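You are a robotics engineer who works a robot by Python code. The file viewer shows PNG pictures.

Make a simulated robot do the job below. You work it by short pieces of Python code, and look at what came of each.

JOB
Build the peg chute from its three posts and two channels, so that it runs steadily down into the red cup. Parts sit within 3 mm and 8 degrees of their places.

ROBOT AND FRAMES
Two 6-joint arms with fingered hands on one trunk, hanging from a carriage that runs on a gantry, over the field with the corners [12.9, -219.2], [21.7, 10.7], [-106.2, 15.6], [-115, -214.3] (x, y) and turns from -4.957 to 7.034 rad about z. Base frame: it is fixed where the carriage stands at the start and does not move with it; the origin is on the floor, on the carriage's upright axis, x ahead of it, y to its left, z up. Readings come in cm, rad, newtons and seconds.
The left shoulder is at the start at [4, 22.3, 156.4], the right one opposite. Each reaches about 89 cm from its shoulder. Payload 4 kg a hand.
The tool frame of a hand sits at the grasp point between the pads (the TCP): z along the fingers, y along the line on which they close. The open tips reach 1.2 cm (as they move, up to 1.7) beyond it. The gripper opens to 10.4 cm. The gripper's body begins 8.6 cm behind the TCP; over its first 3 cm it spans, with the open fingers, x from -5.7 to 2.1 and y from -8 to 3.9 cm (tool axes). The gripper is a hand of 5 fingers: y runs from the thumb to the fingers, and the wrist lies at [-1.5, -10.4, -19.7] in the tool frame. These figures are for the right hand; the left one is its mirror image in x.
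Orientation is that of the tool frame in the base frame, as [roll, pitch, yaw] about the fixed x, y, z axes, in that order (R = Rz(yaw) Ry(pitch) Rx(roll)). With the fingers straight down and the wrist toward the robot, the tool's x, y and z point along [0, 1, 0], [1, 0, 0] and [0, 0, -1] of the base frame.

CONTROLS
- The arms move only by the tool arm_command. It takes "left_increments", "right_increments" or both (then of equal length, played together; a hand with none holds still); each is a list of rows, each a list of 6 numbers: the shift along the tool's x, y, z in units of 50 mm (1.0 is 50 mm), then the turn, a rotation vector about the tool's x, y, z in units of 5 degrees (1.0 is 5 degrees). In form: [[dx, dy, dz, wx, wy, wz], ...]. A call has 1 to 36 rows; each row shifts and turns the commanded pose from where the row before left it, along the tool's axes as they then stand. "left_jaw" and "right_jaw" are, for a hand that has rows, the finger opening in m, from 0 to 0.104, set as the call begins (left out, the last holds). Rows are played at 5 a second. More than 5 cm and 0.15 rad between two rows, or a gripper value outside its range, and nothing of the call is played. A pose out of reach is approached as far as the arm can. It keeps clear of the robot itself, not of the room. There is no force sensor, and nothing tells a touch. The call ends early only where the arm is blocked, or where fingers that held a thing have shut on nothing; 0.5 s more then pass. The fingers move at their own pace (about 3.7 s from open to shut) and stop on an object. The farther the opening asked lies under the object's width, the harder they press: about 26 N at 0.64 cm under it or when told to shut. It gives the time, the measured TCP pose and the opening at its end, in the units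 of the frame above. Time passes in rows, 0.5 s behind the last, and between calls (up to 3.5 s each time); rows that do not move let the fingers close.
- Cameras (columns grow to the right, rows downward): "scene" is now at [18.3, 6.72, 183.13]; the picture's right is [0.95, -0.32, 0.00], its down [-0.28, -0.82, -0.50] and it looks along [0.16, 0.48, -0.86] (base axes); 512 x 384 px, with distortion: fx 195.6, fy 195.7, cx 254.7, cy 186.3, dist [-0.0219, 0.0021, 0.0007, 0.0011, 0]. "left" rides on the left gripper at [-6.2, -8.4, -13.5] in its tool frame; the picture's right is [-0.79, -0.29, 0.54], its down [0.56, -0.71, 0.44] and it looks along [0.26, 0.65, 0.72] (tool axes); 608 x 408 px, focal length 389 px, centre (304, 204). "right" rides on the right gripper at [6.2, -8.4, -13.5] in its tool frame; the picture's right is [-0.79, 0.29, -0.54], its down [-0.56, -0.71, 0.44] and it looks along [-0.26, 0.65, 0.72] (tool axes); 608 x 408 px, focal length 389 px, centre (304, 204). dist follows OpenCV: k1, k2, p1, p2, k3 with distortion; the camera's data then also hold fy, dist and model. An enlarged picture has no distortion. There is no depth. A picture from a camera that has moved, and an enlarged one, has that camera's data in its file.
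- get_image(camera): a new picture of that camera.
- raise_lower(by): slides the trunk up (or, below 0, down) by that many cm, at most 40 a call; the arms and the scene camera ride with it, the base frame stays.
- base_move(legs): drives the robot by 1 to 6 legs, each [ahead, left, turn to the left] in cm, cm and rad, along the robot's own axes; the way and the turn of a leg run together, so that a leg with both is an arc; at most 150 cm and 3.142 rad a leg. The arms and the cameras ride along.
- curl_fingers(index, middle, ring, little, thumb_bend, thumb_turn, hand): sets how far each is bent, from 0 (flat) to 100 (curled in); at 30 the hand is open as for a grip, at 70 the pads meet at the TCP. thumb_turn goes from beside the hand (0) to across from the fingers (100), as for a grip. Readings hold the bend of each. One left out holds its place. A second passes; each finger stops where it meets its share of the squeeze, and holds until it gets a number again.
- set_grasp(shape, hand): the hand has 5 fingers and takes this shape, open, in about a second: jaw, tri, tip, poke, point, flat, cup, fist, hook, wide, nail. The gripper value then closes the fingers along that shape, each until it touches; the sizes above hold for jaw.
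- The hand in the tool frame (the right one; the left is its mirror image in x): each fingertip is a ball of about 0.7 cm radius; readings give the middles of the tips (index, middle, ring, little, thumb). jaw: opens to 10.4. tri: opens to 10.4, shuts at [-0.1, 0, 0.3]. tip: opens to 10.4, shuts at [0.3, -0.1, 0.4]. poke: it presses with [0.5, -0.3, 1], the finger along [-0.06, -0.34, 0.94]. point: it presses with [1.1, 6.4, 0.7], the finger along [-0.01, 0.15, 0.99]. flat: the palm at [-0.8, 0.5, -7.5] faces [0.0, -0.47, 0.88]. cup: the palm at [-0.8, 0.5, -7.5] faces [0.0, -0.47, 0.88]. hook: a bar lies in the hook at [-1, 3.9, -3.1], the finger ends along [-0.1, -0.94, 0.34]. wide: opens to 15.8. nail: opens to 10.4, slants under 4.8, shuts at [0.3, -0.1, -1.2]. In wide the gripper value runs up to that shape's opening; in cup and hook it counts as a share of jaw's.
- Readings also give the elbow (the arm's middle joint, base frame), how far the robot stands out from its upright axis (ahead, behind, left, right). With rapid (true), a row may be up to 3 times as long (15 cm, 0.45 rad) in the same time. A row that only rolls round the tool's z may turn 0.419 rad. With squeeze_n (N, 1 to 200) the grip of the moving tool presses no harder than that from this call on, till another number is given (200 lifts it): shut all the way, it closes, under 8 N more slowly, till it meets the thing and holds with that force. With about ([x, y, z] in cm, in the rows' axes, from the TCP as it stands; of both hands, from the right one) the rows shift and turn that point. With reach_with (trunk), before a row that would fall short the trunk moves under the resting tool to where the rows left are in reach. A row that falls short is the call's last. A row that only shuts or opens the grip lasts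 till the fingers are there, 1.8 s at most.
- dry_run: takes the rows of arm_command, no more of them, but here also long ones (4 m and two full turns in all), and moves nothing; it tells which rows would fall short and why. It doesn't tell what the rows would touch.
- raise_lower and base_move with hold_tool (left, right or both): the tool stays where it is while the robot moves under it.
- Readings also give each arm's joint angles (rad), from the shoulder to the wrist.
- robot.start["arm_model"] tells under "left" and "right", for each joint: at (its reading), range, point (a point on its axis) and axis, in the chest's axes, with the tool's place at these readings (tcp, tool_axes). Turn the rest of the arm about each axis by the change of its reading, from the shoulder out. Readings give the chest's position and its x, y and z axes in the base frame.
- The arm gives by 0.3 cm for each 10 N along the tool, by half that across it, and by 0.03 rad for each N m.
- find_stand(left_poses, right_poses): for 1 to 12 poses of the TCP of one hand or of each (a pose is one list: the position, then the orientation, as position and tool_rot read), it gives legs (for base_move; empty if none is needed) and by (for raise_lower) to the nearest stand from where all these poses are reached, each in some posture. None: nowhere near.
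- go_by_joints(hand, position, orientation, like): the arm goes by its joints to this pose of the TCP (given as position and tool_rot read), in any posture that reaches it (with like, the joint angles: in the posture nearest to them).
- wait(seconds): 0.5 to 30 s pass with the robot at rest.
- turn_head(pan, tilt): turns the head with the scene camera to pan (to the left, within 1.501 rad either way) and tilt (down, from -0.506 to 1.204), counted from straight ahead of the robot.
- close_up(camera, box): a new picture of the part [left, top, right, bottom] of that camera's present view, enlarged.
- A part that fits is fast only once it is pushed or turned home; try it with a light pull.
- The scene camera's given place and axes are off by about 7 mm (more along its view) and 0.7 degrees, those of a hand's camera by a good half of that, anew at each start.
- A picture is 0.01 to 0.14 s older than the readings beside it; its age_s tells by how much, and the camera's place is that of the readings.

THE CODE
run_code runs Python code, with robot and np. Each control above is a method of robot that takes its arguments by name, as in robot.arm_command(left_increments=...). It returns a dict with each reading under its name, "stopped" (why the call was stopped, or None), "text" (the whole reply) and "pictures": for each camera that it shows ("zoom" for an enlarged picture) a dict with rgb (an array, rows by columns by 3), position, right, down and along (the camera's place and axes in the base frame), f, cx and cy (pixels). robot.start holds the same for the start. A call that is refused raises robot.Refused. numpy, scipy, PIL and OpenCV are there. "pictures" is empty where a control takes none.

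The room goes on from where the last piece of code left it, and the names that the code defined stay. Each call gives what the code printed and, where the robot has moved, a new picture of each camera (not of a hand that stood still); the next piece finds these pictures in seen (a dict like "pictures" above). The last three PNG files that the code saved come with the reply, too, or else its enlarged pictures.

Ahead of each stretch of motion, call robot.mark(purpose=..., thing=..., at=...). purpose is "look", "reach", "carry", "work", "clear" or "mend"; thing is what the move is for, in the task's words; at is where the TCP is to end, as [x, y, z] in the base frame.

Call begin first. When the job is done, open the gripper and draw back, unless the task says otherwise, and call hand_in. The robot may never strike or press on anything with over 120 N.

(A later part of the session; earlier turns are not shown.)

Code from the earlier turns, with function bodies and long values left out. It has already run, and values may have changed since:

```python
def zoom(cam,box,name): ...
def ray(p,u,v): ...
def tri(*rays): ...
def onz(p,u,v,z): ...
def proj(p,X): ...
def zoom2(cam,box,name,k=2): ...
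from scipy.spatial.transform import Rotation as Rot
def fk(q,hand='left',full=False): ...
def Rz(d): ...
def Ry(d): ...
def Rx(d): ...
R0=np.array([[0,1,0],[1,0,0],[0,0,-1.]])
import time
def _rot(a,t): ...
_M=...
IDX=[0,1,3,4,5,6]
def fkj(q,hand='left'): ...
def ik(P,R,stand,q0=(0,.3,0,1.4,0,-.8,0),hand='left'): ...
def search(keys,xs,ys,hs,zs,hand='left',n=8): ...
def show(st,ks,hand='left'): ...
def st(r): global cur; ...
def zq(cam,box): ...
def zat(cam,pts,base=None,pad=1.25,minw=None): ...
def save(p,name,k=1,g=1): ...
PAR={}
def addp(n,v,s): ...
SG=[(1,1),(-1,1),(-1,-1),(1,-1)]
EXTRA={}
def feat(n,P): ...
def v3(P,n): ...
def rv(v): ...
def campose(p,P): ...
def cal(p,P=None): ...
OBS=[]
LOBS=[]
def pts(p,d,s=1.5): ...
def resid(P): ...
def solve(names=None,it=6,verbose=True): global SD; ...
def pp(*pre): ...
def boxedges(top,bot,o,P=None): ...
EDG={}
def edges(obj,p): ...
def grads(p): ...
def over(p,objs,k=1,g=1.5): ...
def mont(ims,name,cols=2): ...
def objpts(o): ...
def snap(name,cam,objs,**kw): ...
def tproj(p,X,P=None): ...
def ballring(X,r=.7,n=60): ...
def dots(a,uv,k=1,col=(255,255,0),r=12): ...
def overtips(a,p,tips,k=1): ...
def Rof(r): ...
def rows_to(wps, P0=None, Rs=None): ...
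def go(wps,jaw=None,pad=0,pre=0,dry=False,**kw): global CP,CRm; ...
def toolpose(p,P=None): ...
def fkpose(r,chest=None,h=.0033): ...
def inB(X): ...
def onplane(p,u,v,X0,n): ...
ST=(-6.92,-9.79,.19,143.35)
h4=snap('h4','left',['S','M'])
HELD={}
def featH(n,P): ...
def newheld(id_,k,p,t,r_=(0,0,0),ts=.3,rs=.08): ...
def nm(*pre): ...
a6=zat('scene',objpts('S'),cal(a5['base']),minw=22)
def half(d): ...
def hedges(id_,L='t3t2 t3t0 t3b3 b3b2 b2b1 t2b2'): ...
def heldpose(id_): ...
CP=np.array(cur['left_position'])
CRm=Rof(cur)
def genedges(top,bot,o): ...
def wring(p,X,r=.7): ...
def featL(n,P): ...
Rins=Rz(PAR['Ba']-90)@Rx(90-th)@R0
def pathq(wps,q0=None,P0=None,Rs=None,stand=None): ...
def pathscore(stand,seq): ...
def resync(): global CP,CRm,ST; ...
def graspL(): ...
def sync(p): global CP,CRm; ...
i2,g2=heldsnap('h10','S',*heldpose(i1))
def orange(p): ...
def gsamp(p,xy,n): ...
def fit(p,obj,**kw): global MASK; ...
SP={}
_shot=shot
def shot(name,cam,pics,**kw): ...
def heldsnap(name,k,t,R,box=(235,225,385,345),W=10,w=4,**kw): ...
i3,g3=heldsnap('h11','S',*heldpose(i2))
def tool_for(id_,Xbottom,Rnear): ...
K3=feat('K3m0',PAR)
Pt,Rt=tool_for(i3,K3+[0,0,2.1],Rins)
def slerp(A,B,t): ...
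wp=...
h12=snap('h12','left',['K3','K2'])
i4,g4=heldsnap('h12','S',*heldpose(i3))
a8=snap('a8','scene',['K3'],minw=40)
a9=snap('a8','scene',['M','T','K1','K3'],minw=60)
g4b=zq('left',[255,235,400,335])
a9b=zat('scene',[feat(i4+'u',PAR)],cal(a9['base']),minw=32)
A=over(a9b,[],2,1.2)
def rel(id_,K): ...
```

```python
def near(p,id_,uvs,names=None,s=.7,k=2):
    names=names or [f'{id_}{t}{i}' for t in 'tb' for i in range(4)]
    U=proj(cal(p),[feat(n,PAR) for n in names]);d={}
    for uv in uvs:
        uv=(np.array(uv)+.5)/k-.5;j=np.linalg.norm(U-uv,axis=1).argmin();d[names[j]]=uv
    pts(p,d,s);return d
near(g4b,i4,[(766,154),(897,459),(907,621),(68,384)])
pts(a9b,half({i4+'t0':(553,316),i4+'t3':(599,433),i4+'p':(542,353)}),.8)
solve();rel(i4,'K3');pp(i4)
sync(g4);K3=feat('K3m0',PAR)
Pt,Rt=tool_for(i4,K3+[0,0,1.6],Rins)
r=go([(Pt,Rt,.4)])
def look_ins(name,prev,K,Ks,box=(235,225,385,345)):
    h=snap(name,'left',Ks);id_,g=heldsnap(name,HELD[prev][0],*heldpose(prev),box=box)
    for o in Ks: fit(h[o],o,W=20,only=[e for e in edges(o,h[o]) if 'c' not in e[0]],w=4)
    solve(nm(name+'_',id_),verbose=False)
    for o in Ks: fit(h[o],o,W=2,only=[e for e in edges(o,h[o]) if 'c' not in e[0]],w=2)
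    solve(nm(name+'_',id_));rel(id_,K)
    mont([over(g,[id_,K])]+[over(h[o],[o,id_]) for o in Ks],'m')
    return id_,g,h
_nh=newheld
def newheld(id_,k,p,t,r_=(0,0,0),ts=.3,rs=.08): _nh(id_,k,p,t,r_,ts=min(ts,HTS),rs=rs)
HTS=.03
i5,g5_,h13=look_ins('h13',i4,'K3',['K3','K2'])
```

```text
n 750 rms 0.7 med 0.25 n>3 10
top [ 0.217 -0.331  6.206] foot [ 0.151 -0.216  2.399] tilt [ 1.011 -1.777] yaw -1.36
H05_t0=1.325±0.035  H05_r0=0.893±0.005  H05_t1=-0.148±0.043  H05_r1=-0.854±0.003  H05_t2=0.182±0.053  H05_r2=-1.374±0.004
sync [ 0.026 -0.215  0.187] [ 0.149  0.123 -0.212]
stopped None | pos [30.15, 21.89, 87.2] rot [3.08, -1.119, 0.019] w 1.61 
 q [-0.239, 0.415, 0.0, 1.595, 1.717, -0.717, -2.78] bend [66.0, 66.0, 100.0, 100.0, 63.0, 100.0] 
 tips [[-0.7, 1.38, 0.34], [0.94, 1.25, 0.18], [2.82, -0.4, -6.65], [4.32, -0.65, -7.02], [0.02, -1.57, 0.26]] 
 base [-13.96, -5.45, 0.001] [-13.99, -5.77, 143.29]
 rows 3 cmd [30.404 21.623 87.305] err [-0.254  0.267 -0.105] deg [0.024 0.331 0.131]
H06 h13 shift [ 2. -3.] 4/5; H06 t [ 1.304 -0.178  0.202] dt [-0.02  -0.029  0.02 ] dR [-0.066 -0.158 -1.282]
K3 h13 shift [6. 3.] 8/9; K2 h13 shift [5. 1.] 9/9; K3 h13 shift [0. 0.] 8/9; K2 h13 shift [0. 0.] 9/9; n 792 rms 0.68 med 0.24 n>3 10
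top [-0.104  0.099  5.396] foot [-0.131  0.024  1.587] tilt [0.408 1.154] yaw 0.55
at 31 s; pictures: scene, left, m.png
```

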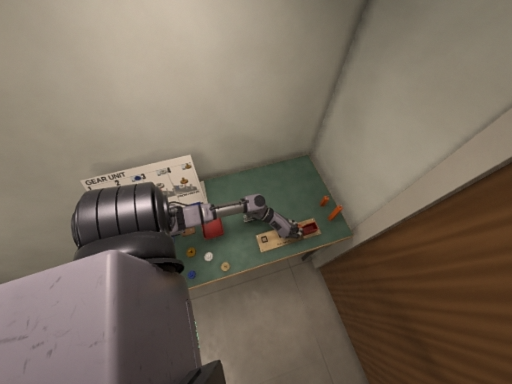

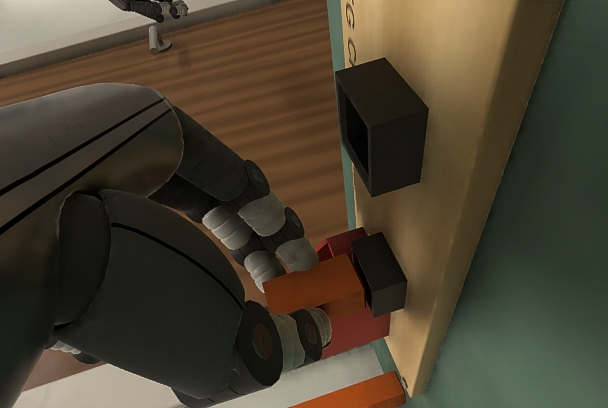

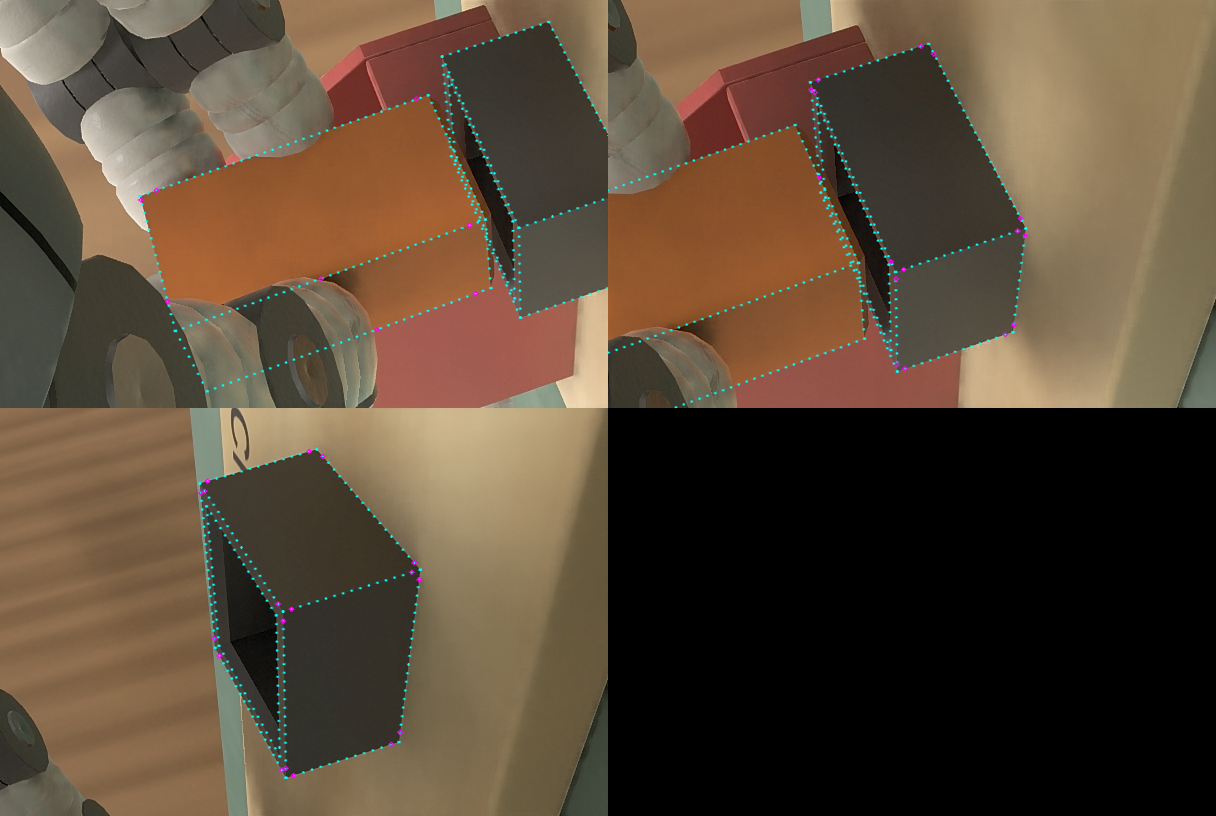

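```python
sync(g5_)
robot.mark(purpose='work',thing='short post',at=list(CP+[.1,-.04,-1.15]))
r=go([(CP+[.1,-.04,-.15],None,.3),(CP+[.1,-.04,-1.15],None,.2)])
i6,g6_,h14=look_ins('h14',i5,'K3',['K3','K2']);sync(g6_)
```

```text
sync [-0.115  0.074  0.017] [0.041 0.24  0.067]
stopped None | pos [30.48, 21.66, 86.01] rot [3.081, -1.12, 0.014] w 1.62 
 q [-0.211, 0.398, 0.0, 1.532, 1.738, -0.735, -2.833] bend [66.0, 66.0, 100.0, 100.0, 63.0, 100.0] 
 tips [[-0.7, 1.38, 0.34], [0.94, 1.25, 0.18], [2.82, -0.4, -6.65], [4.32, -0.65, -7.02], [0.02, -1.57, 0.26]] 
 base [-13.96, -5.45, 0.001] [-14.01, -5.84, 143.36]
 rows 6 cmd [30.389 21.658 86.172] err [ 0.091  0.002 -0.162] deg [ 0.009  0.033 -0.172]
H07 h14 shift [-2.  0.] 3/5; H07 t [ 1.298 -0.195  0.217] dt [-0.006 -0.017  0.015] dR [-0.563 -2.225  0.191]
K3 h14 shift [ 3. 13.] 7/9; K2 h14 shift [ 2. 11.] 9/9; K3 h14 shift [0. 0.] 7/9; K2 h14 shift [0. 0.] 8/9; n 828 rms 0.67 med 0.23 n>3 10
top [0.158 0.044 4.155] foot [-0.011 -0.031  0.35 ] tilt [2.616 1.158] yaw -0.16
sync [ 0.149 -0.039 -0.078] [ 0.049 -0.019 -0.066]
at 32 s; pictures: scene, left, m.png
```

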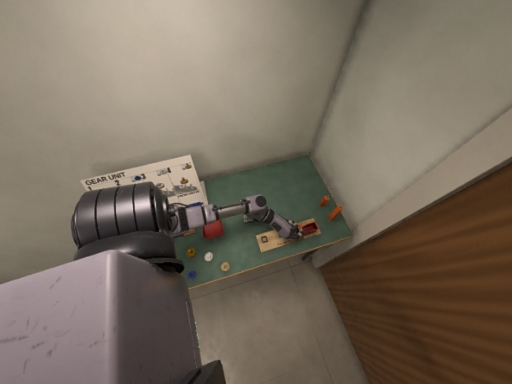

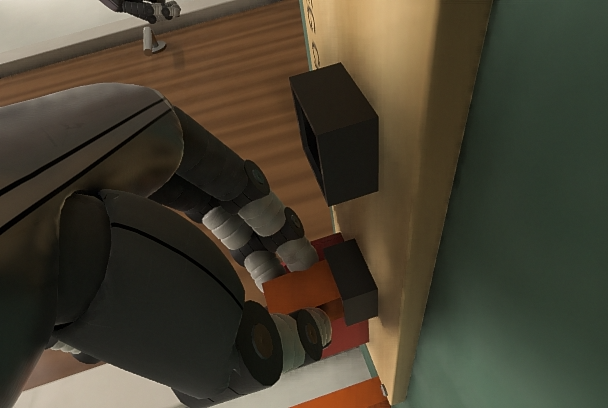

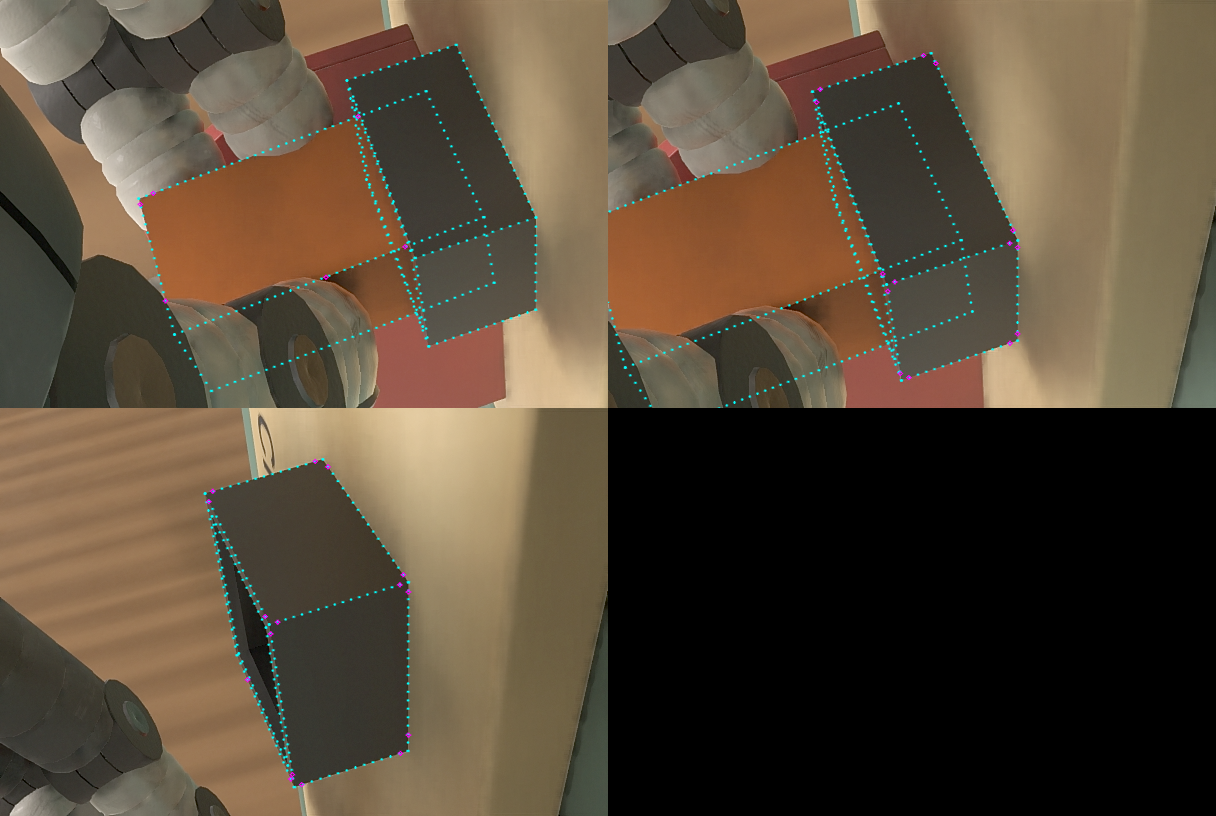

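```python
robot.mark(purpose='work',thing='short post',at=list(CP+[-.08,-.02,-.42]))
r=go([(CP+[-.08,-.02,-.42],None,.15)])
i7,g7_,h15=look_ins('h15',i6,'K3',['K3','K2']);sync(g7_)
```

```text
stopped None | pos [30.45, 21.74, 85.63] rot [3.078, -1.119, 0.021] w 1.62 
 q [-0.206, 0.394, 0.0, 1.517, 1.749, -0.738, -2.85] bend [66.0, 66.0, 100.0, 100.0, 63.0, 100.0] 
 tips [[-0.7, 1.38, 0.34], [0.94, 1.25, 0.18], [2.82, -0.4, -6.65], [4.32, -0.65, -7.02], [0.02, -1.57, 0.26]] 
 base [-13.96, -5.46, 0.001] [-14.0, -5.84, 143.36]
 rows 3 cmd [30.458 21.598 85.673] err [-0.008  0.142 -0.043] deg [-0.116  0.108  0.14 ]
H08 h15 shift [-1.  0.] 2/5; H08 t [ 1.313 -0.173  0.192] dt [ 0.015  0.022 -0.024] dR [0.345 0.982 0.683]
K3 h15 shift [1. 7.] 7/9; K2 h15 shift [0. 7.] 9/9; K3 h15 shift [0. 0.] 8/9; K2 h15 shift [0. 0.] 9/9; n 866 rms 0.66 med 0.24 n>3 10
top [0.082 0.022 3.813] foot [-0.026 -0.01   0.005] tilt [1.664 0.505] yaw -0.10
sync [0.018 0.02  0.054] [-0.108  0.036 -0.002]
at 33 s; pictures: scene, left, m.png
```

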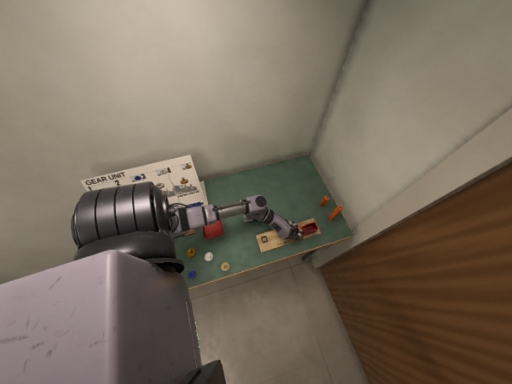

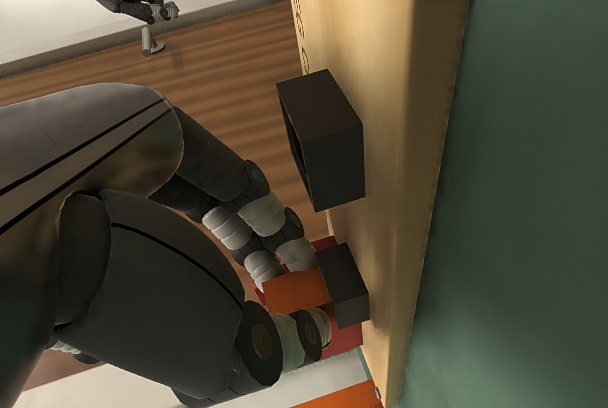

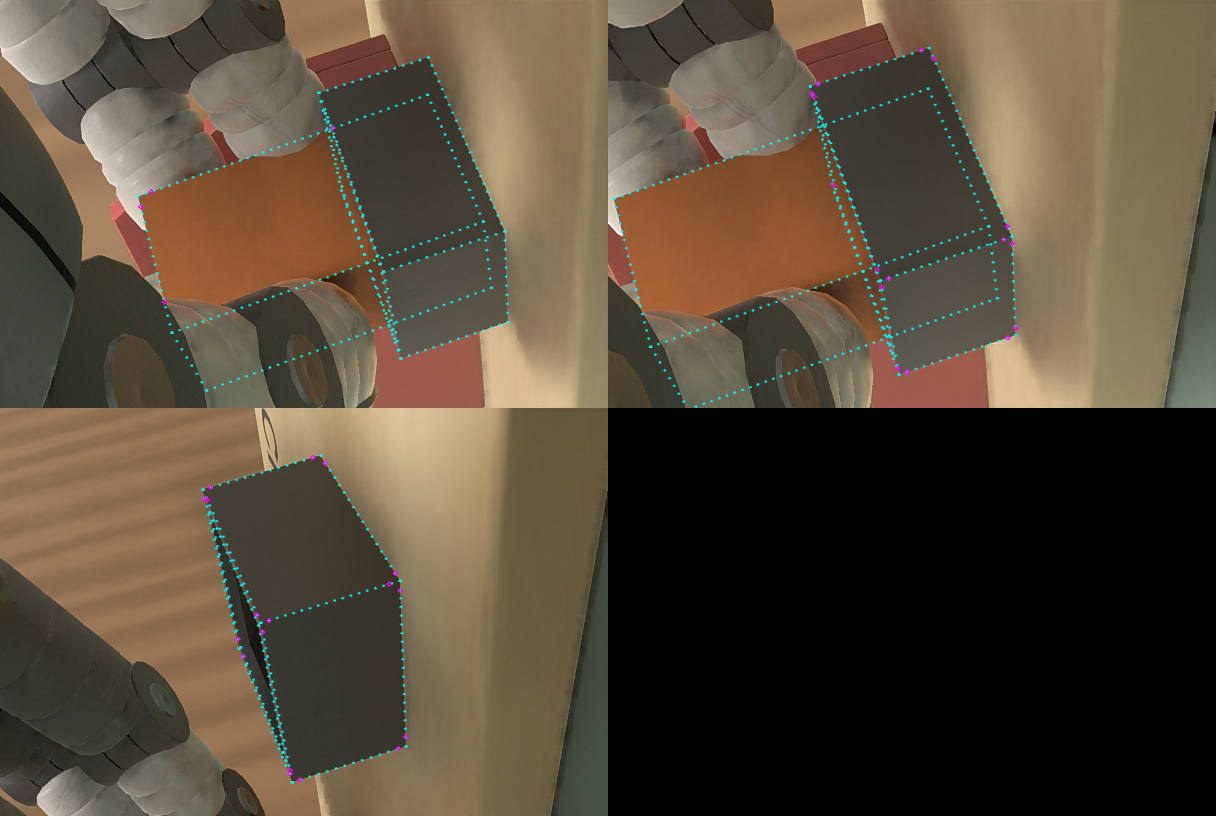

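```python
def seqs(fam,ln):
    y0={'A':-90,'B':0}[fam]
    RT=Rz(9.5+y0)@Rx(ln)@R0;RM=Rz(-23+y0)@Rx(ln)@R0;RK=Rz(-2+y0)@Rx(ln)@R0
    return [((47.8,29.4,88.2),RM,4,10),((47.8,29.4,96),None,8),((23.2,22,93),RK,10,25),((23.2,22,89),None,8)],[((48,21.7,93.3),RT,4,10),((48,21.7,101),None,8),((15.2,22.2,98),RK,10,25),((15.2,22.2,94),None,8)]
def chseq(y0):
    Rc=Rz(y0-2)@R0
    return [((14.5,33.3,83.3),Rc,4),((14.5,33.3,90),None,8),((27,20,92),Ry(26.6)@Rc,10,25),((27,20,89),None,8),((14.5,41.3,83.3),Rc,10,25),((19,20,97),Ry(26.6)@Rc,10,25),((19,20,94),None,8)]
def ps(stand,seq):
    q=(0,.3,0,1.4,1.0 if seq[0][1][1,1]<-.5 else 0,-.8,-1.5*np.sign(-seq[0][1][1,1])*(abs(seq[0][1][1,1])>.5));mn=9;ms=99
    rows,_,_=rows_to(seq[1:],seq[0][0],seq[0][1]);P=np.array(seq[0][0],float);R=seq[0][1];rg=_M['left']['rg'][IDX]
    for w in [[0]*6]+rows:
        P=P+R@np.array(w[:3])*5;R=R@rv(np.radians(np.array(w[3:])*5));q,e,el,sv=ik(P,R,stand,q)
        if e>.05:return -1
        mn=min(mn,(q[IDX]-rg[:,0]).min(),(rg[:,1]-q[IDX]).min());ms=min(ms,sv)
    return round(float(min(mn*20,ms)),1)
t=time.time()
for name,SS in [('A45',seqs('A',45)),('A60',seqs('A',60)),('B45',seqs('B',45)),('ch+',[chseq(90)]),('ch-',[chseq(-90)])]:
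    o=[]
    for x in (-14,-9,-4,1):
        for y in (-30,-24,-18,-12,-6,-2):
            for z in (143.3,137):
                sc=9
                for s_ in SS:
                    sc=min(sc,ps((x,y,0,z),s_))
                    if sc<0:break
                o.append((sc,x,y,z))
    print(name,sorted(o,reverse=True)[:7])
print(time.time()-t)
robot.mark(purpose='clear',thing='short post',at=list(CP+[-1,0,5.5]))
r=go([(CP+[0,0,.15],None,.1),(CP+[-.2,0,1],None,.9),(CP+[-1,0,5.5],None,1.5)],jaw=3.8,pre=2)
```

```text
A45 [(1.6, -9, -2, 143.3), (1.2, -9, -6, 143.3), (-1, 1, -2, 143.3), (-1, 1, -2, 137), (-1, 1, -6, 143.3), (-1, 1, -6, 137), (-1, 1, -12, 143.3)]
A60 [(0.5, -14, -2, 137), (-1, 1, -2, 143.3), (-1, 1, -2, 137), (-1, 1, -6, 143.3), (-1, 1, -6, 137), (-1, 1, -12, 143.3), (-1, 1, -12, 137)]
B45 [(4.5, -14, -24, 137), (4.2, -4, -18, 143.3), (3.8, -9, -18, 143.3), (3.8, -14, -18, 137), (3.5, -9, -24, 143.3), (3.5, -9, -24, 137), (3.2, -9, -30, 143.3)]
ch+ [(1.5, 1, -12, 143.3), (0.8, -9, -6, 143.3), (0.5, -4, -12, 143.3), (0.3, -14, -6, 143.3), (0.3, -14, -30, 143.3), (-1, 1, -2, 143.3), (-1, 1, -2, 137)]
ch- [(1.6, 1, -18, 143.3), (1.0, 1, -12, 143.3), (-1, 1, -2, 143.3), (-1, 1, -2, 137), (-1, 1, -6, 143.3), (-1, 1, -6, 137), (-1, 1, -12, 137)]
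2.8614420890808105
stopped None | pos [29.59, 21.69, 91.02] rot [3.07, -1.122, 0.025] w 3.85 
 q [-0.316, 0.469, 0.0, 1.772, 1.651, -0.667, -2.627] bend [55.0, 56.0, 95.0, 96.0, 55.0, 100.0] 
 tips [[-0.81, 2.6, 0.37], [0.94, 2.58, 0.3], [2.67, -0.74, -5.61], [4.18, -1.01, -6.17], [-0.05, -2.75, 0.37]] 
 base [-13.95, -5.46, 0.001] [-13.99, -5.85, 143.36]
 rows 9 cmd [29.477 21.618 91.227] err [ 0.113  0.072 -0.207] deg [-0.204 -0.104 -0.041]
at 36 s; pictures: scene, left
```

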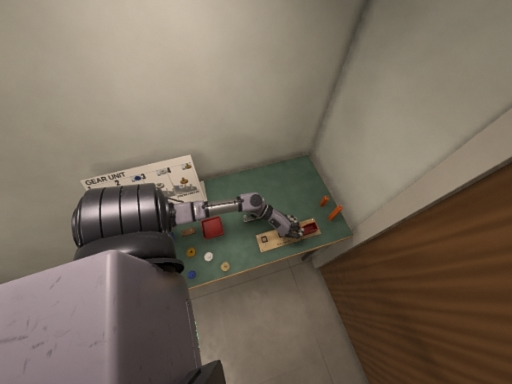

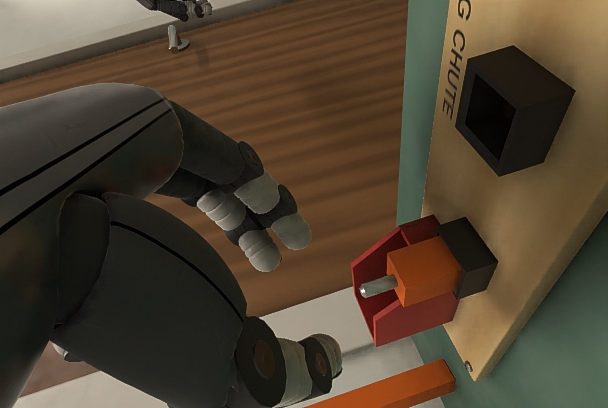

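```python
# seated posts: P<k><t|b|p|u><i>, k=1 tall,2 mid,3 short
def featP(n,P):
    k='TMS'[int(n[1])-1];id_=n[:2];R=Rz(P['Ba'])@rv(v3(P,id_+'_r'));H=P[k+'h']+P['cb']
    if n[2]=='p': x=np.array([0,0,H+P[k+'p']])
    elif n[2]=='u': x=np.array([0,0,H])
    else:
        i,j=SG[int(n[3])];x=np.array([P['hw']*i,P['hw']*j,H if n[2]=='t' else 1.5])
    return feat(f'K{n[1]}m0',P)+v3(P,id_+'_t')+R@x
EXTRA['P']=featP
EDG['P']=lambda ob,o:[e for e in genedges([f'{ob}t{i}' for i in range(4)],[f'{ob}b{i}' for i in range(4)],o) if not(e[0][2]=='b' and e[1][2]=='b')]
def newP(id_):
    for i in range(3): addp(f'{id_}_t{i}',0,.025 if i<2 else .2);addp(f'{id_}_r{i}',0,.015)
newP('P3')
def kedges(o,p): return [e for e in edges(o,p) if 'c' not in e[0]]
h16=snap('h16','left',['K2','K3','P3'])
for o in ['K2','K3']: fit(h16[o],o,W=20,only=kedges(o,h16[o]),w=4)
solve(nm('h16'));fit(h16['P3'],'P3',W=6);solve();pp('P3','left','B','ZT');sync(h16['P3'])
print('handle',tri(ray(cal(h16['base']),184,45),ray(robot.start['pictures']['right'],528,400)))
def rclear(x,y,h):
    P=np.array([[56.3,-37],[56.3,-44.9]]);W=(Rz(h)[:2,:2]@P.T).T+[x,y];return W[:,0].max().round(1),W[:,1].min().round(1)
o=[];SB=seqs('B',45)
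for x in (-17,-14,-11,-8,-5):
    for y in (-34,-30,-26,-22):
        for h in (0,5,10,15,20):
          for z in (143.3,):
            if rclear(x,y,h)[0]<55: a_,b_,c_=ps((x,y,h,z),SB[0]),ps((x,y,h,z),SB[1]),ps((x,y,h,z),chseq(90));o.append((min(a_,b_,c_),a_,b_,c_,x,y,h,z,rclear(x,y,h)))
for x in sorted(o,reverse=True)[:8]:print(x)
for x in sorted(o,key=lambda v:-v[3])[:4]:print(x)
```

```text
K2 h16 shift [  9. -10.] 9/9; K3 h16 shift [10. -7.] 7/9; n 898 rms 0.65 med 0.23 n>3 10
P3 h16 shift [ 0. -1.] 7/7; n 912 rms 0.65 med 0.22 n>3 10
left_t0=0.369±0.017  left_r0=-0.004±0.001  left_t1=-0.115±0.019  left_r1=0.008±0.000  left_t2=1.112±0.033  left_r2=0.007±0.000  ZT=82.180±0.033  Bx=23.178±0.029  By=22.098±0.030  Ba=-2.169±0.043  Bd=7.987±0.013  Bt=0.818±0.021  P3_t0=-0.002±0.020  P3_r0=-0.001±0.002  P3_t1=-0.008±0.011  P3_r1=-0.001±0.002  P3_t2=-0.004±0.019  P3_r2=0.001±0.003
sync [ 0.078  0.013 -0.066] [-0.099 -0.262  0.015]
handle (array([ 53.56, -62.16, 100.17]), [0.47, 0.47])
(2.0, 2.5, 5.0, 2.0, -11, -22, 10, 143.3, (np.float64(52.2), np.float64(-56.4)))
(2.0, 2.4, 4.6, 2.0, -11, -26, 10, 143.3, (np.float64(52.2), np.float64(-60.4)))
(1.3, 2.8, 3.9, 1.3, -8, -34, 5, 143.3, (np.float64(52.0), np.float64(-73.8)))
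(1.0, 2.7, 5.0, 1.0, -11, -30, 5, 143.3, (np.float64(49.0), np.float64(-69.8)))
(1.0, 1.7, 4.1, 1.0, -14, -26, 5, 143.3, (np.float64(46.0), np.float64(-65.8)))
(0.8, 1.8, 4.7, 0.8, -14, -22, 5, 143.3, (np.float64(46.0), np.float64(-61.8)))
(0.7, 2.0, 3.4, 0.7, -11, -34, 0, 143.3, (np.float64(45.3), np.float64(-78.9)))
(0.6, 2.9, 5.5, 0.6, -11, -26, 5, 143.3, (np.float64(49.0), np.float64(-65.8)))
(-1, -1, -1, 4.3, -14, -30, 15, 143.3, (np.float64(52.0), np.float64(-58.8)))
(-1, -1, -1, 3.8, -14, -26, 15, 143.3, (np.float64(52.0), np.float64(-54.8)))
(-1, -1, -1, 3.7, -14, -34, 10, 143.3, (np.float64(49.2), np.float64(-68.4)))
(-1, -1, -1, 3.6, -14, -22, 15, 143.3, (np.float64(52.0), np.float64(-50.8)))
at 36 s; pictures: 163_zoom.png, 164_zoom.png, 165_zoom.png
```

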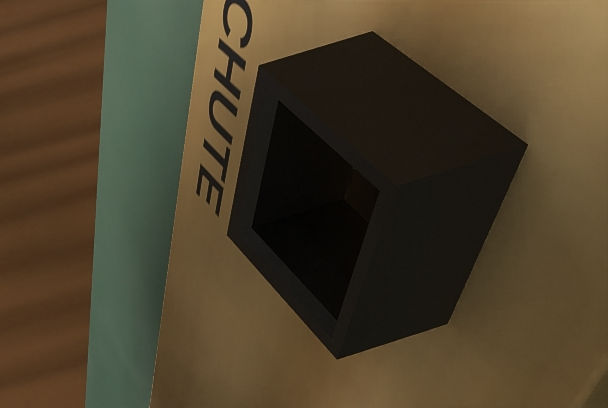

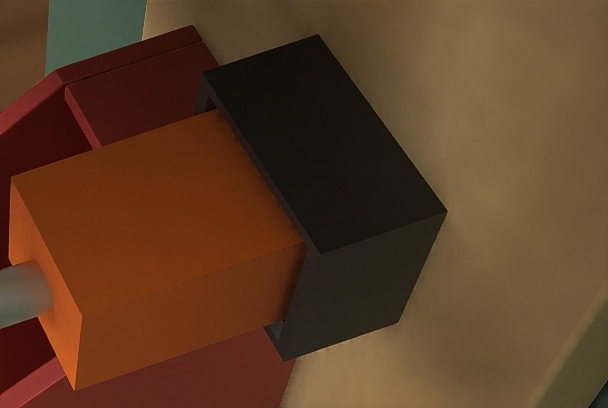

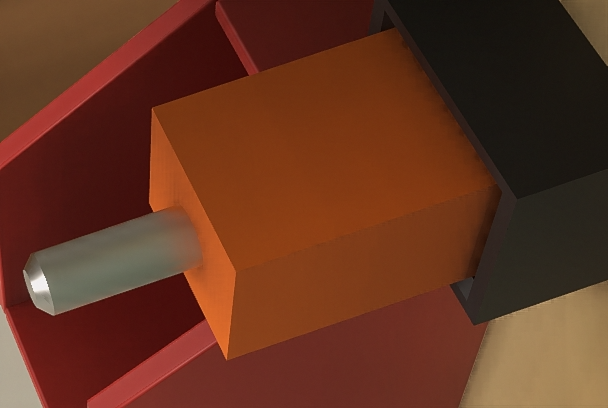

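```python
tp,tR=toolpose(g4)
for n_,uv,x in [('ringPIP',(457,466),3.55),('littlePIP',(448,365),5.2),('midPIP',(476,690),1.8),('midDIP',(572,572),1.7)]:
    print(n_,tR.T@(onplane(a9b,uv[0]/2,uv[1]/2,tp+tR@[x,0,0],tR[:,0])-tp))
tp,tR=toolpose(h4['S'])
for n_,uv,x in [('idxPIP',(695,343),-1.6),('idxDIP',(630,403),-1.45),('thIP',(371,307),-.9),('thMP',(325,203),-1.2)]:
    print(n_,tR.T@(onplane(a6,uv[0]/2,uv[1]/2,tp+tR@[x,0,0],tR[:,0])-tp))
```

```text
ringPIP [ 3.55   1.668 -3.577]
littlePIP [ 5.2    0.824 -4.605]
midPIP [ 1.8    4.244 -3.15 ]
midDIP [ 1.7    2.763 -0.523]
idxPIP [-1.6    3.05  -3.327]
idxDIP [-1.45   2.26  -0.971]
thIP [-0.9   -2.342 -1.627]
thMP [-1.2   -3.376 -4.863]
at 36 s; pictures: none, as the robot has not moved
```

```python
LN=50
def graspPost(k):
    R=Rz(PAR[k+'a'])@Rx(LN)@R0;top=np.array([PAR[k+'x'],PAR[k+'y'],PAR['ZT']+PAR[k+'h']])
    return top-[0,0,1.4]-R@[.12,-.15,.3],R
SB=seqs('B',LN);print([(s_,ps(s_,SB[0]),ps(s_,SB[1])) for s_ in [(-9,-20,0,143.3),(-8,-22,0,143.3),(-7,-21,0,143.3),(-6,-22,0,143.3)]])
PgT,RgT=graspPost('T');print(PgT)
robot.mark(purpose='reach',thing='tall post',at=list(PgT))
r=st(robot.base_move(legs=[[6,-16,0]]));resync()
wp=[(np.array([42,13,96]),slerp(CRm,RgT,.6),2,8),(PgT+[.2,-4,2.2],RgT,2,8),(PgT-2.6*RgT[:,2],RgT,1.5)]
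print(pathscore(ST,[(CP,CRm)]+wp));go(wp+[(PgT,None,2)],dry=True)
```

```text
[((-9, -20, 0, 143.3), 2.2, 5.5), ((-8, -22, 0, 143.3), 2.1, 5.5), ((-7, -21, 0, 143.3), 2.4, 5.4), ((-6, -22, 0, 143.3), 2.4, 5.3)]
[48.359 21.482 93.766]
stopped None | pos [35.79, 5.21, 91.11] rot [3.073, -1.123, 0.02] w 3.85 
 q [-0.316, 0.469, 0.0, 1.772, 1.653, -0.667, -2.63] bend [55.0, 56.0, 95.0, 96.0, 55.0, 100.0] 
 tips [[-0.81, 2.6, 0.37], [0.94, 2.58, 0.3], [2.67, -0.74, -5.61], [4.18, -1.01, -6.17], [-0.05, -2.75, 0.37]] 
 base [-8.04, -22.4, 0.002] [-7.92, -22.12, 143.46]
(0.36, 3.8)
18 every row is in reach
left fingertips at the last pose, as now bent (base frame): [[50.9, 21.7, 92.9], [50.7, 22.8, 94.3], [48.0, 18.8, 99.3], [47.6, 19.3, 100.9], [45.6, 21.3, 93.5]]
at 38 s; pictures: scene, right, left
```

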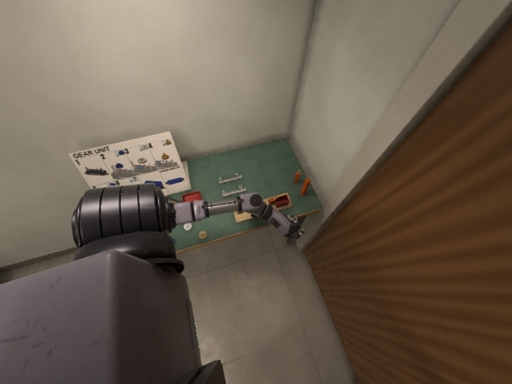

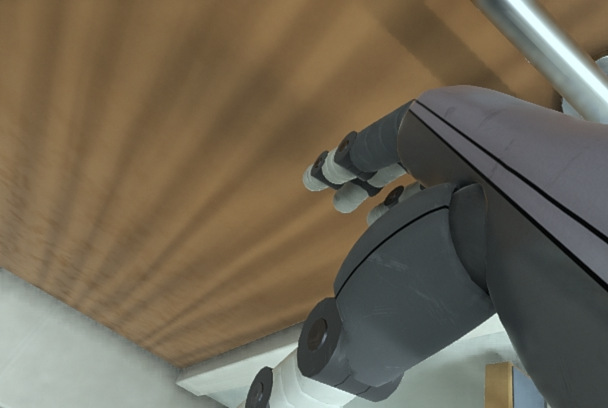

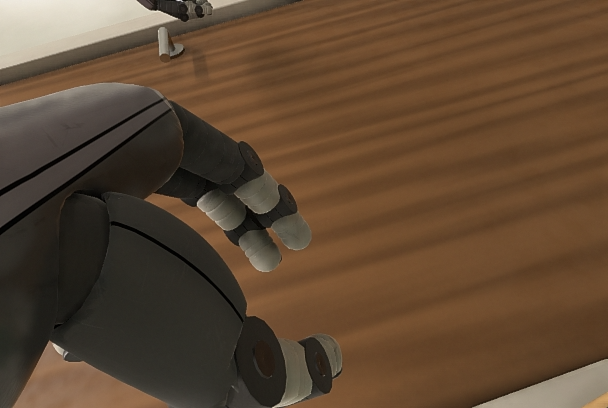

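```python
HP=np.array([[1.9,5.3,-3.3],[-1.8,5.0,-3.3],[5.8,3,-7],[5.8,-3,-12],[-2.4,4,-8],[3,4.5,-8],[-7.3,-9,-14.5],[5,-7,-22]])
def handpath(wp):
    rows,_,_=rows_to(wp);P=CP.copy();R=CRm.copy();out=[]
    for w in rows:
        P=P+R@np.array(w[:3])*5;R=R@rv(np.radians(np.array(w[3:])*5));out.append(P+HP@R.T)
    return np.array(out)
H=handpath(wp);print(H[:,:,0].max(1))
a10=snap('a10','scene',['M','T'],minw=60);ch10=zq('scene',[211,168,255,201]);shot('a10','scene',[ch10])
for o in 'MT': fit(a10[o],o,W=5,w=2)
r=go(wp)
h17=snap('h17','left',['M','T'])
for o in 'MT': fit(h17[o],o,W=16)
solve(nm('h17','a10','T','M'));sync(h17['T']);pp('T','M')
mont([over(h17[o],[o]) for o in 'MT'],'m')
```

```text
[34.94  36.483 38.037 39.586 41.118 42.618 44.074 45.473 47.063 48.593 50.057 51.448 52.764 54.087 54.147 54.207]
M a10 shift [0. 1.] 9/9; T a10 shift [1. 1.] 9/9; stopped None | pos [48.5, 19.45, 95.37] rot [3.137, -0.872, 1.737] w 3.85 
 q [0.314, 0.005, 0.0, 1.103, -1.012, -0.962, 0.271] bend [55.0, 56.0, 95.0, 96.0, 55.0, 100.0] 
 tips [[-0.81, 2.6, 0.37], [0.94, 2.58, 0.3], [2.67, -0.74, -5.61], [4.18, -1.01, -6.17], [-0.05, -2.75, 0.37]] 
 base [-7.75, -22.02, 0.005] [-7.91, -22.16, 143.46]
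 rows 16 cmd [48.679 19.516 95.438] err [-0.179 -0.066 -0.068] deg [-0.01  -0.173  0.064]
M h17 shift [-4.  4.] 6/9; T h17 shift [-3.  3.] 9/9; n 978 rms 0.71 med 0.23 n>3 12
sync [-0.086 -0.111 -0.031] [-0.041 -0.138  0.018]
Mx=47.967±0.003  My=29.395±0.002  Ma=-23.336±0.101  Mh=7.689±0.003  Mp=2.628±0.030  Tx=48.160±0.004  Ty=21.762±0.003  Ta=9.251±0.159  Th=12.889±0.006  Tp=1.490±0.116
at 42 s; pictures: scene, left, m.png
```

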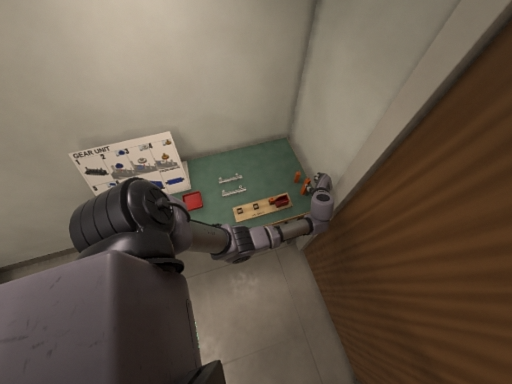

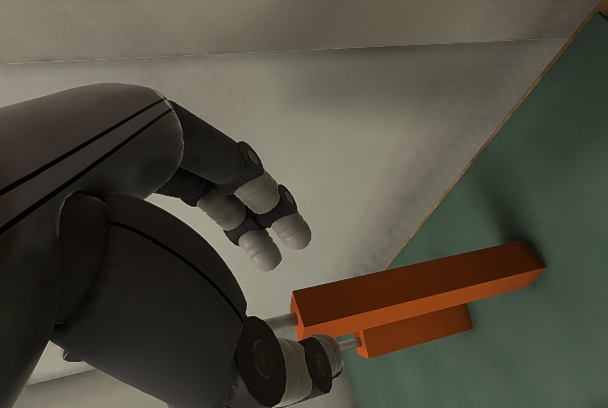

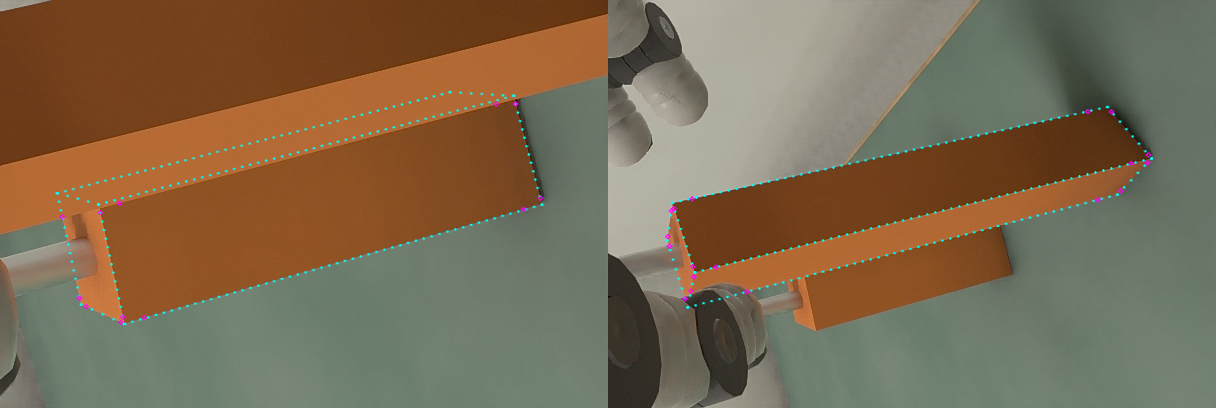

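```python
def prune(th=3.5):
    r0=resid(PAR);n=2*len(OBS);rr=np.abs(r0[n:n+2*len(LOBS)]).reshape(-1,2).max(1);k=len(LOBS)
    LOBS[:]=[l for l,x in zip(LOBS,rr) if x<th];print('pruned',k-len(LOBS))
prune();solve(nm('h17','T','M'));sync(h17['T'])
def grab(k,name,objs):
    Pg,Rg=graspPost(k)
    go([(Pg,Rg,.7)])
    h=snap(name,'left',objs)
    for o in objs: fit(h[o],o,W=16)
    solve(nm(name+'_'));sync(h[k])
    top=np.array([PAR[k+'x'],PAR[k+'y'],PAR['ZT']+PAR[k+'h']])
    E=np.array([Rz(-PAR[k+'a'])@(CP+CRm@x-top) for x in np.array([[-.7,1.35,.34],[1,1.33,.28],[0,-1.58,.22]])]);print(E)
    if abs(E[:2,1]).max()<.72 and abs(E[1,0]+E[2,0])<.4:
        go([],jaw=1.4,pad=3,squeeze_n=7);return h,CRm.T@(top-CP),CRm.T@Rz(PAR[k+'a'])
    return h,None,None
h18,tT,RT_=grab('T','h18',['T'])
BOXT=(235,170,608,400)
if tT is not None:
    HTS=.1;i8,g8=heldsnap('h19','T',tT,RT_,box=BOXT);save(over(g8,[i8],2),'m')
```

```text
pruned 5
n 968 rms 0.45 med 0.23 n>3 2
sync [-0.     0.004 -0.001] [-0.002  0.007  0.009]
stopped None | pos [48.26, 21.5, 93.72] rot [3.138, -0.871, 1.737] w 3.85 
 q [0.318, 0.047, 0.0, 1.044, -1.004, -0.915, 0.318] bend [55.0, 56.0, 95.0, 96.0, 55.0, 100.0] 
 tips [[-0.81, 2.6, 0.37], [0.94, 2.58, 0.3], [2.67, -0.74, -5.61], [4.18, -1.01, -6.17], [-0.05, -2.75, 0.37]] 
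 base [-7.75, -22.02, 0.005] [-7.91, -22.16, 143.46]
 rows 4 cmd [48.356 21.483 93.769] err [-0.096  0.017 -0.049] deg [-0.073 -0.146  0.124]
T h18 shift [ 3. -2.] 8/9; n 984 rms 0.45 med 0.23 n>3 2
sync [0.063 0.007 0.076] [ 0.011 -0.126 -0.001]
[[ 1.565 -0.5   -1.975]
 [ 1.542  0.547 -0.634]
 [-1.367 -0.141 -1.368]]
stopped None | pos [48.41, 21.53, 93.63] rot [3.138, -0.871, 1.736] w 1.41 
 q [0.318, 0.049, 0.0, 1.04, -1.005, -0.911, 0.321] bend [64.0, 64.0, 100.0, 100.0, 64.0, 100.0] 
 tips [[-0.63, 1.38, 0.5], [0.96, 1.35, 0.38], [2.67, -0.59, -6.39], [4.19, -0.96, -6.82], [-0.02, -1.51, 0.31]] 
 base [-7.75, -22.01, 0.005] [-7.91, -22.15, 143.46]
 rows 3 cmd [48.419 21.49  93.846] err [-0.009  0.04  -0.216] deg [-0.084 -0.02   0.067]
H09 h19 shift [-5. -3.] 5/7; H09 t [ 1.162 -0.076 -0.691] dt [ 0.026  0.135 -0.142] dR [ 1.995  0.13  -0.901]
at 45 s; pictures: scene, left, m.png
```

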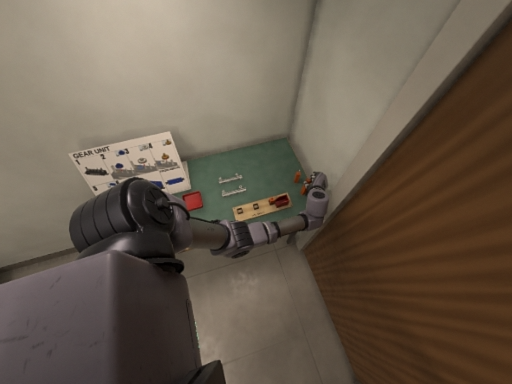

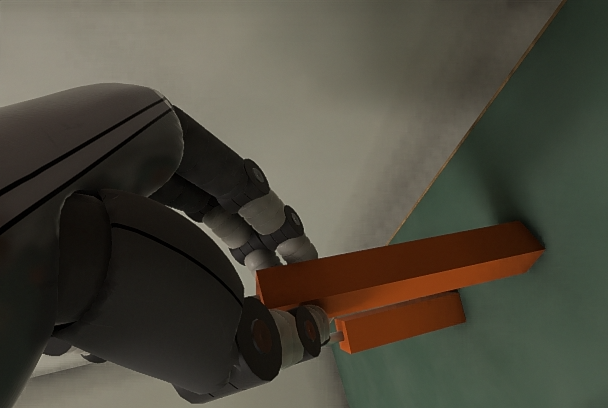

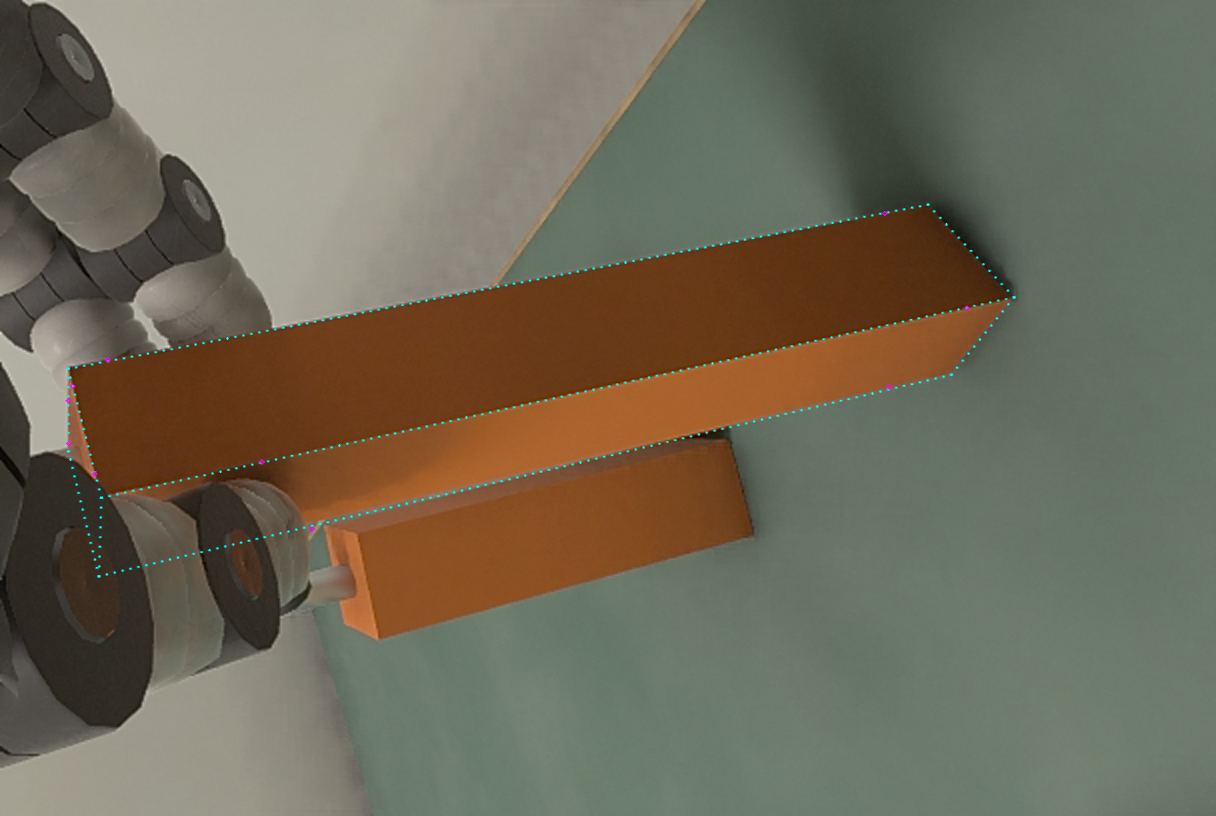

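```python
K1=feat('K1m0',PAR);RK=Rz(PAR['Ba'])@Rx(LN)@R0
Pt,Rt=tool_for(i8,K1+[0,0,2.4],RK);print(Pt,np.degrees(Rot.from_matrix(Rt@RK.T).as_rotvec()))
wp=[(CP+[0,0,1.2],None,.6),((46.5,21,99.5),None,1.8),((42,20.5,101.5),slerp(CRm,Rt,.2),2),((28,20.8,101.5),slerp(CRm,Rt,.7),2.4),(Pt+[2.5,0,2.2],Rt,2.2),(Pt+[.2,0,.8],Rt,1.4),(Pt,Rt,.8)]
print(pathscore(ST,[(CP,CRm)]+wp));go(wp+[(Pt-[0,0,2.7],None,3)],dry=True)
robot.mark(purpose='carry',thing='tall post',at=list(Pt-[0,0,2.4]))
r=go(wp)
def look_ins(name,prev,K,Ks,box=(235,225,385,345),foot=True,W=20):
    h=snap(name,'left',Ks);id_,g=heldsnap(name,HELD[prev][0],*heldpose(prev),box=box,w=6)
    on=lambda o: kedges(o,h[o]) if o[0]=='K' else None
    for o in Ks: fit(h[o],o,W=W,only=on(o),w=4)
    solve(nm(name+'_',id_),verbose=False)
    for o in Ks: fit(h[o],o,W=2,only=on(o),w=2)
    ims=[]
    if foot:
        h['foot']=zat('left',[feat(f'{id_}b{i}',PAR) for i in range(4)]+[feat(f'{K}o{i}',PAR) for i in range(4)],cal(h['base']));shot(name,'left',[h['foot']])
        fit(h['foot'],id_,W=5,w=3)
    solve(nm(name+'_',id_));rel(id_,K)
    mont([over(g,[id_,K])]+([over(h['foot'],[id_,K])] if foot else [])+[over(h[o],[o]) for o in Ks[:2]],'m')
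    sync(g);return id_,g,h
HTS=.08
i9,g9,h20=look_ins('h20',i8,'K1',['K1','K2','K3','P3'],box=BOXT)
```

```text
[15.272 22.174 97.058] [-0.164 -0.713 -2.108]
(0.31, 5.4)
25 every row is in reach
left fingertips at the last pose, as now bent (base frame): [[16.6, 22.0, 93.6], [16.7, 23.1, 94.9], [14.3, 19.2, 100.6], [14.1, 19.8, 102.0], [13.7, 22.6, 94.2]]
stopped None | pos [15.1, 22.07, 96.96] rot [3.124, -0.872, 1.506] w 1.38 
 q [-0.845, 0.3, 0.0, 2.061, -0.965, -0.787, 0.478] bend [65.0, 64.0, 100.0, 100.0, 65.0, 100.0] 
 tips [[-0.63, 1.38, 0.5], [0.96, 1.35, 0.38], [2.74, -0.59, -6.18], [4.31, -0.73, -6.97], [0.05, -1.52, 0.23]] 
 base [-7.75, -22.02, 0.005] [-7.91, -22.16, 143.46]
 rows 24 cmd [15.272 22.174 97.058] err [-0.172 -0.104 -0.098] deg [ 0.095  0.065 -0.207]
H10 h20 shift [2. 0.] 5/7; H10 t [ 1.181 -0.111 -0.6  ] dt [ 0.019 -0.035  0.092] dR [-1.587 -1.43   1.44 ]
K1 h20 shift [6. 1.] 8/9; K2 h20 shift [ 5. -2.] 9/9; K3 h20 shift [ 3. -4.] 7/9; P3 h20 shift [ 2. -6.] 7/7; K1 h20 shift [0. 0.] 8/9; K2 h20 shift [0. 0.] 9/9; K3 h20 shift [0. 1.] 7/9; P3 h20 shift [ 0. -2.] 7/7; H10 h20 shift [3. 0.] 5/5; n 1076 rms 0.59 med 0.24 n>3 4
top [-0.063  0.117 15.454] foot [-0.166 -0.211  2.466] tilt [0.458 1.457] yaw -2.11
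sync [-0.043  0.021  0.111] [0.086 0.154 0.011]
at 50 s; pictures: scene, left, m.png
```

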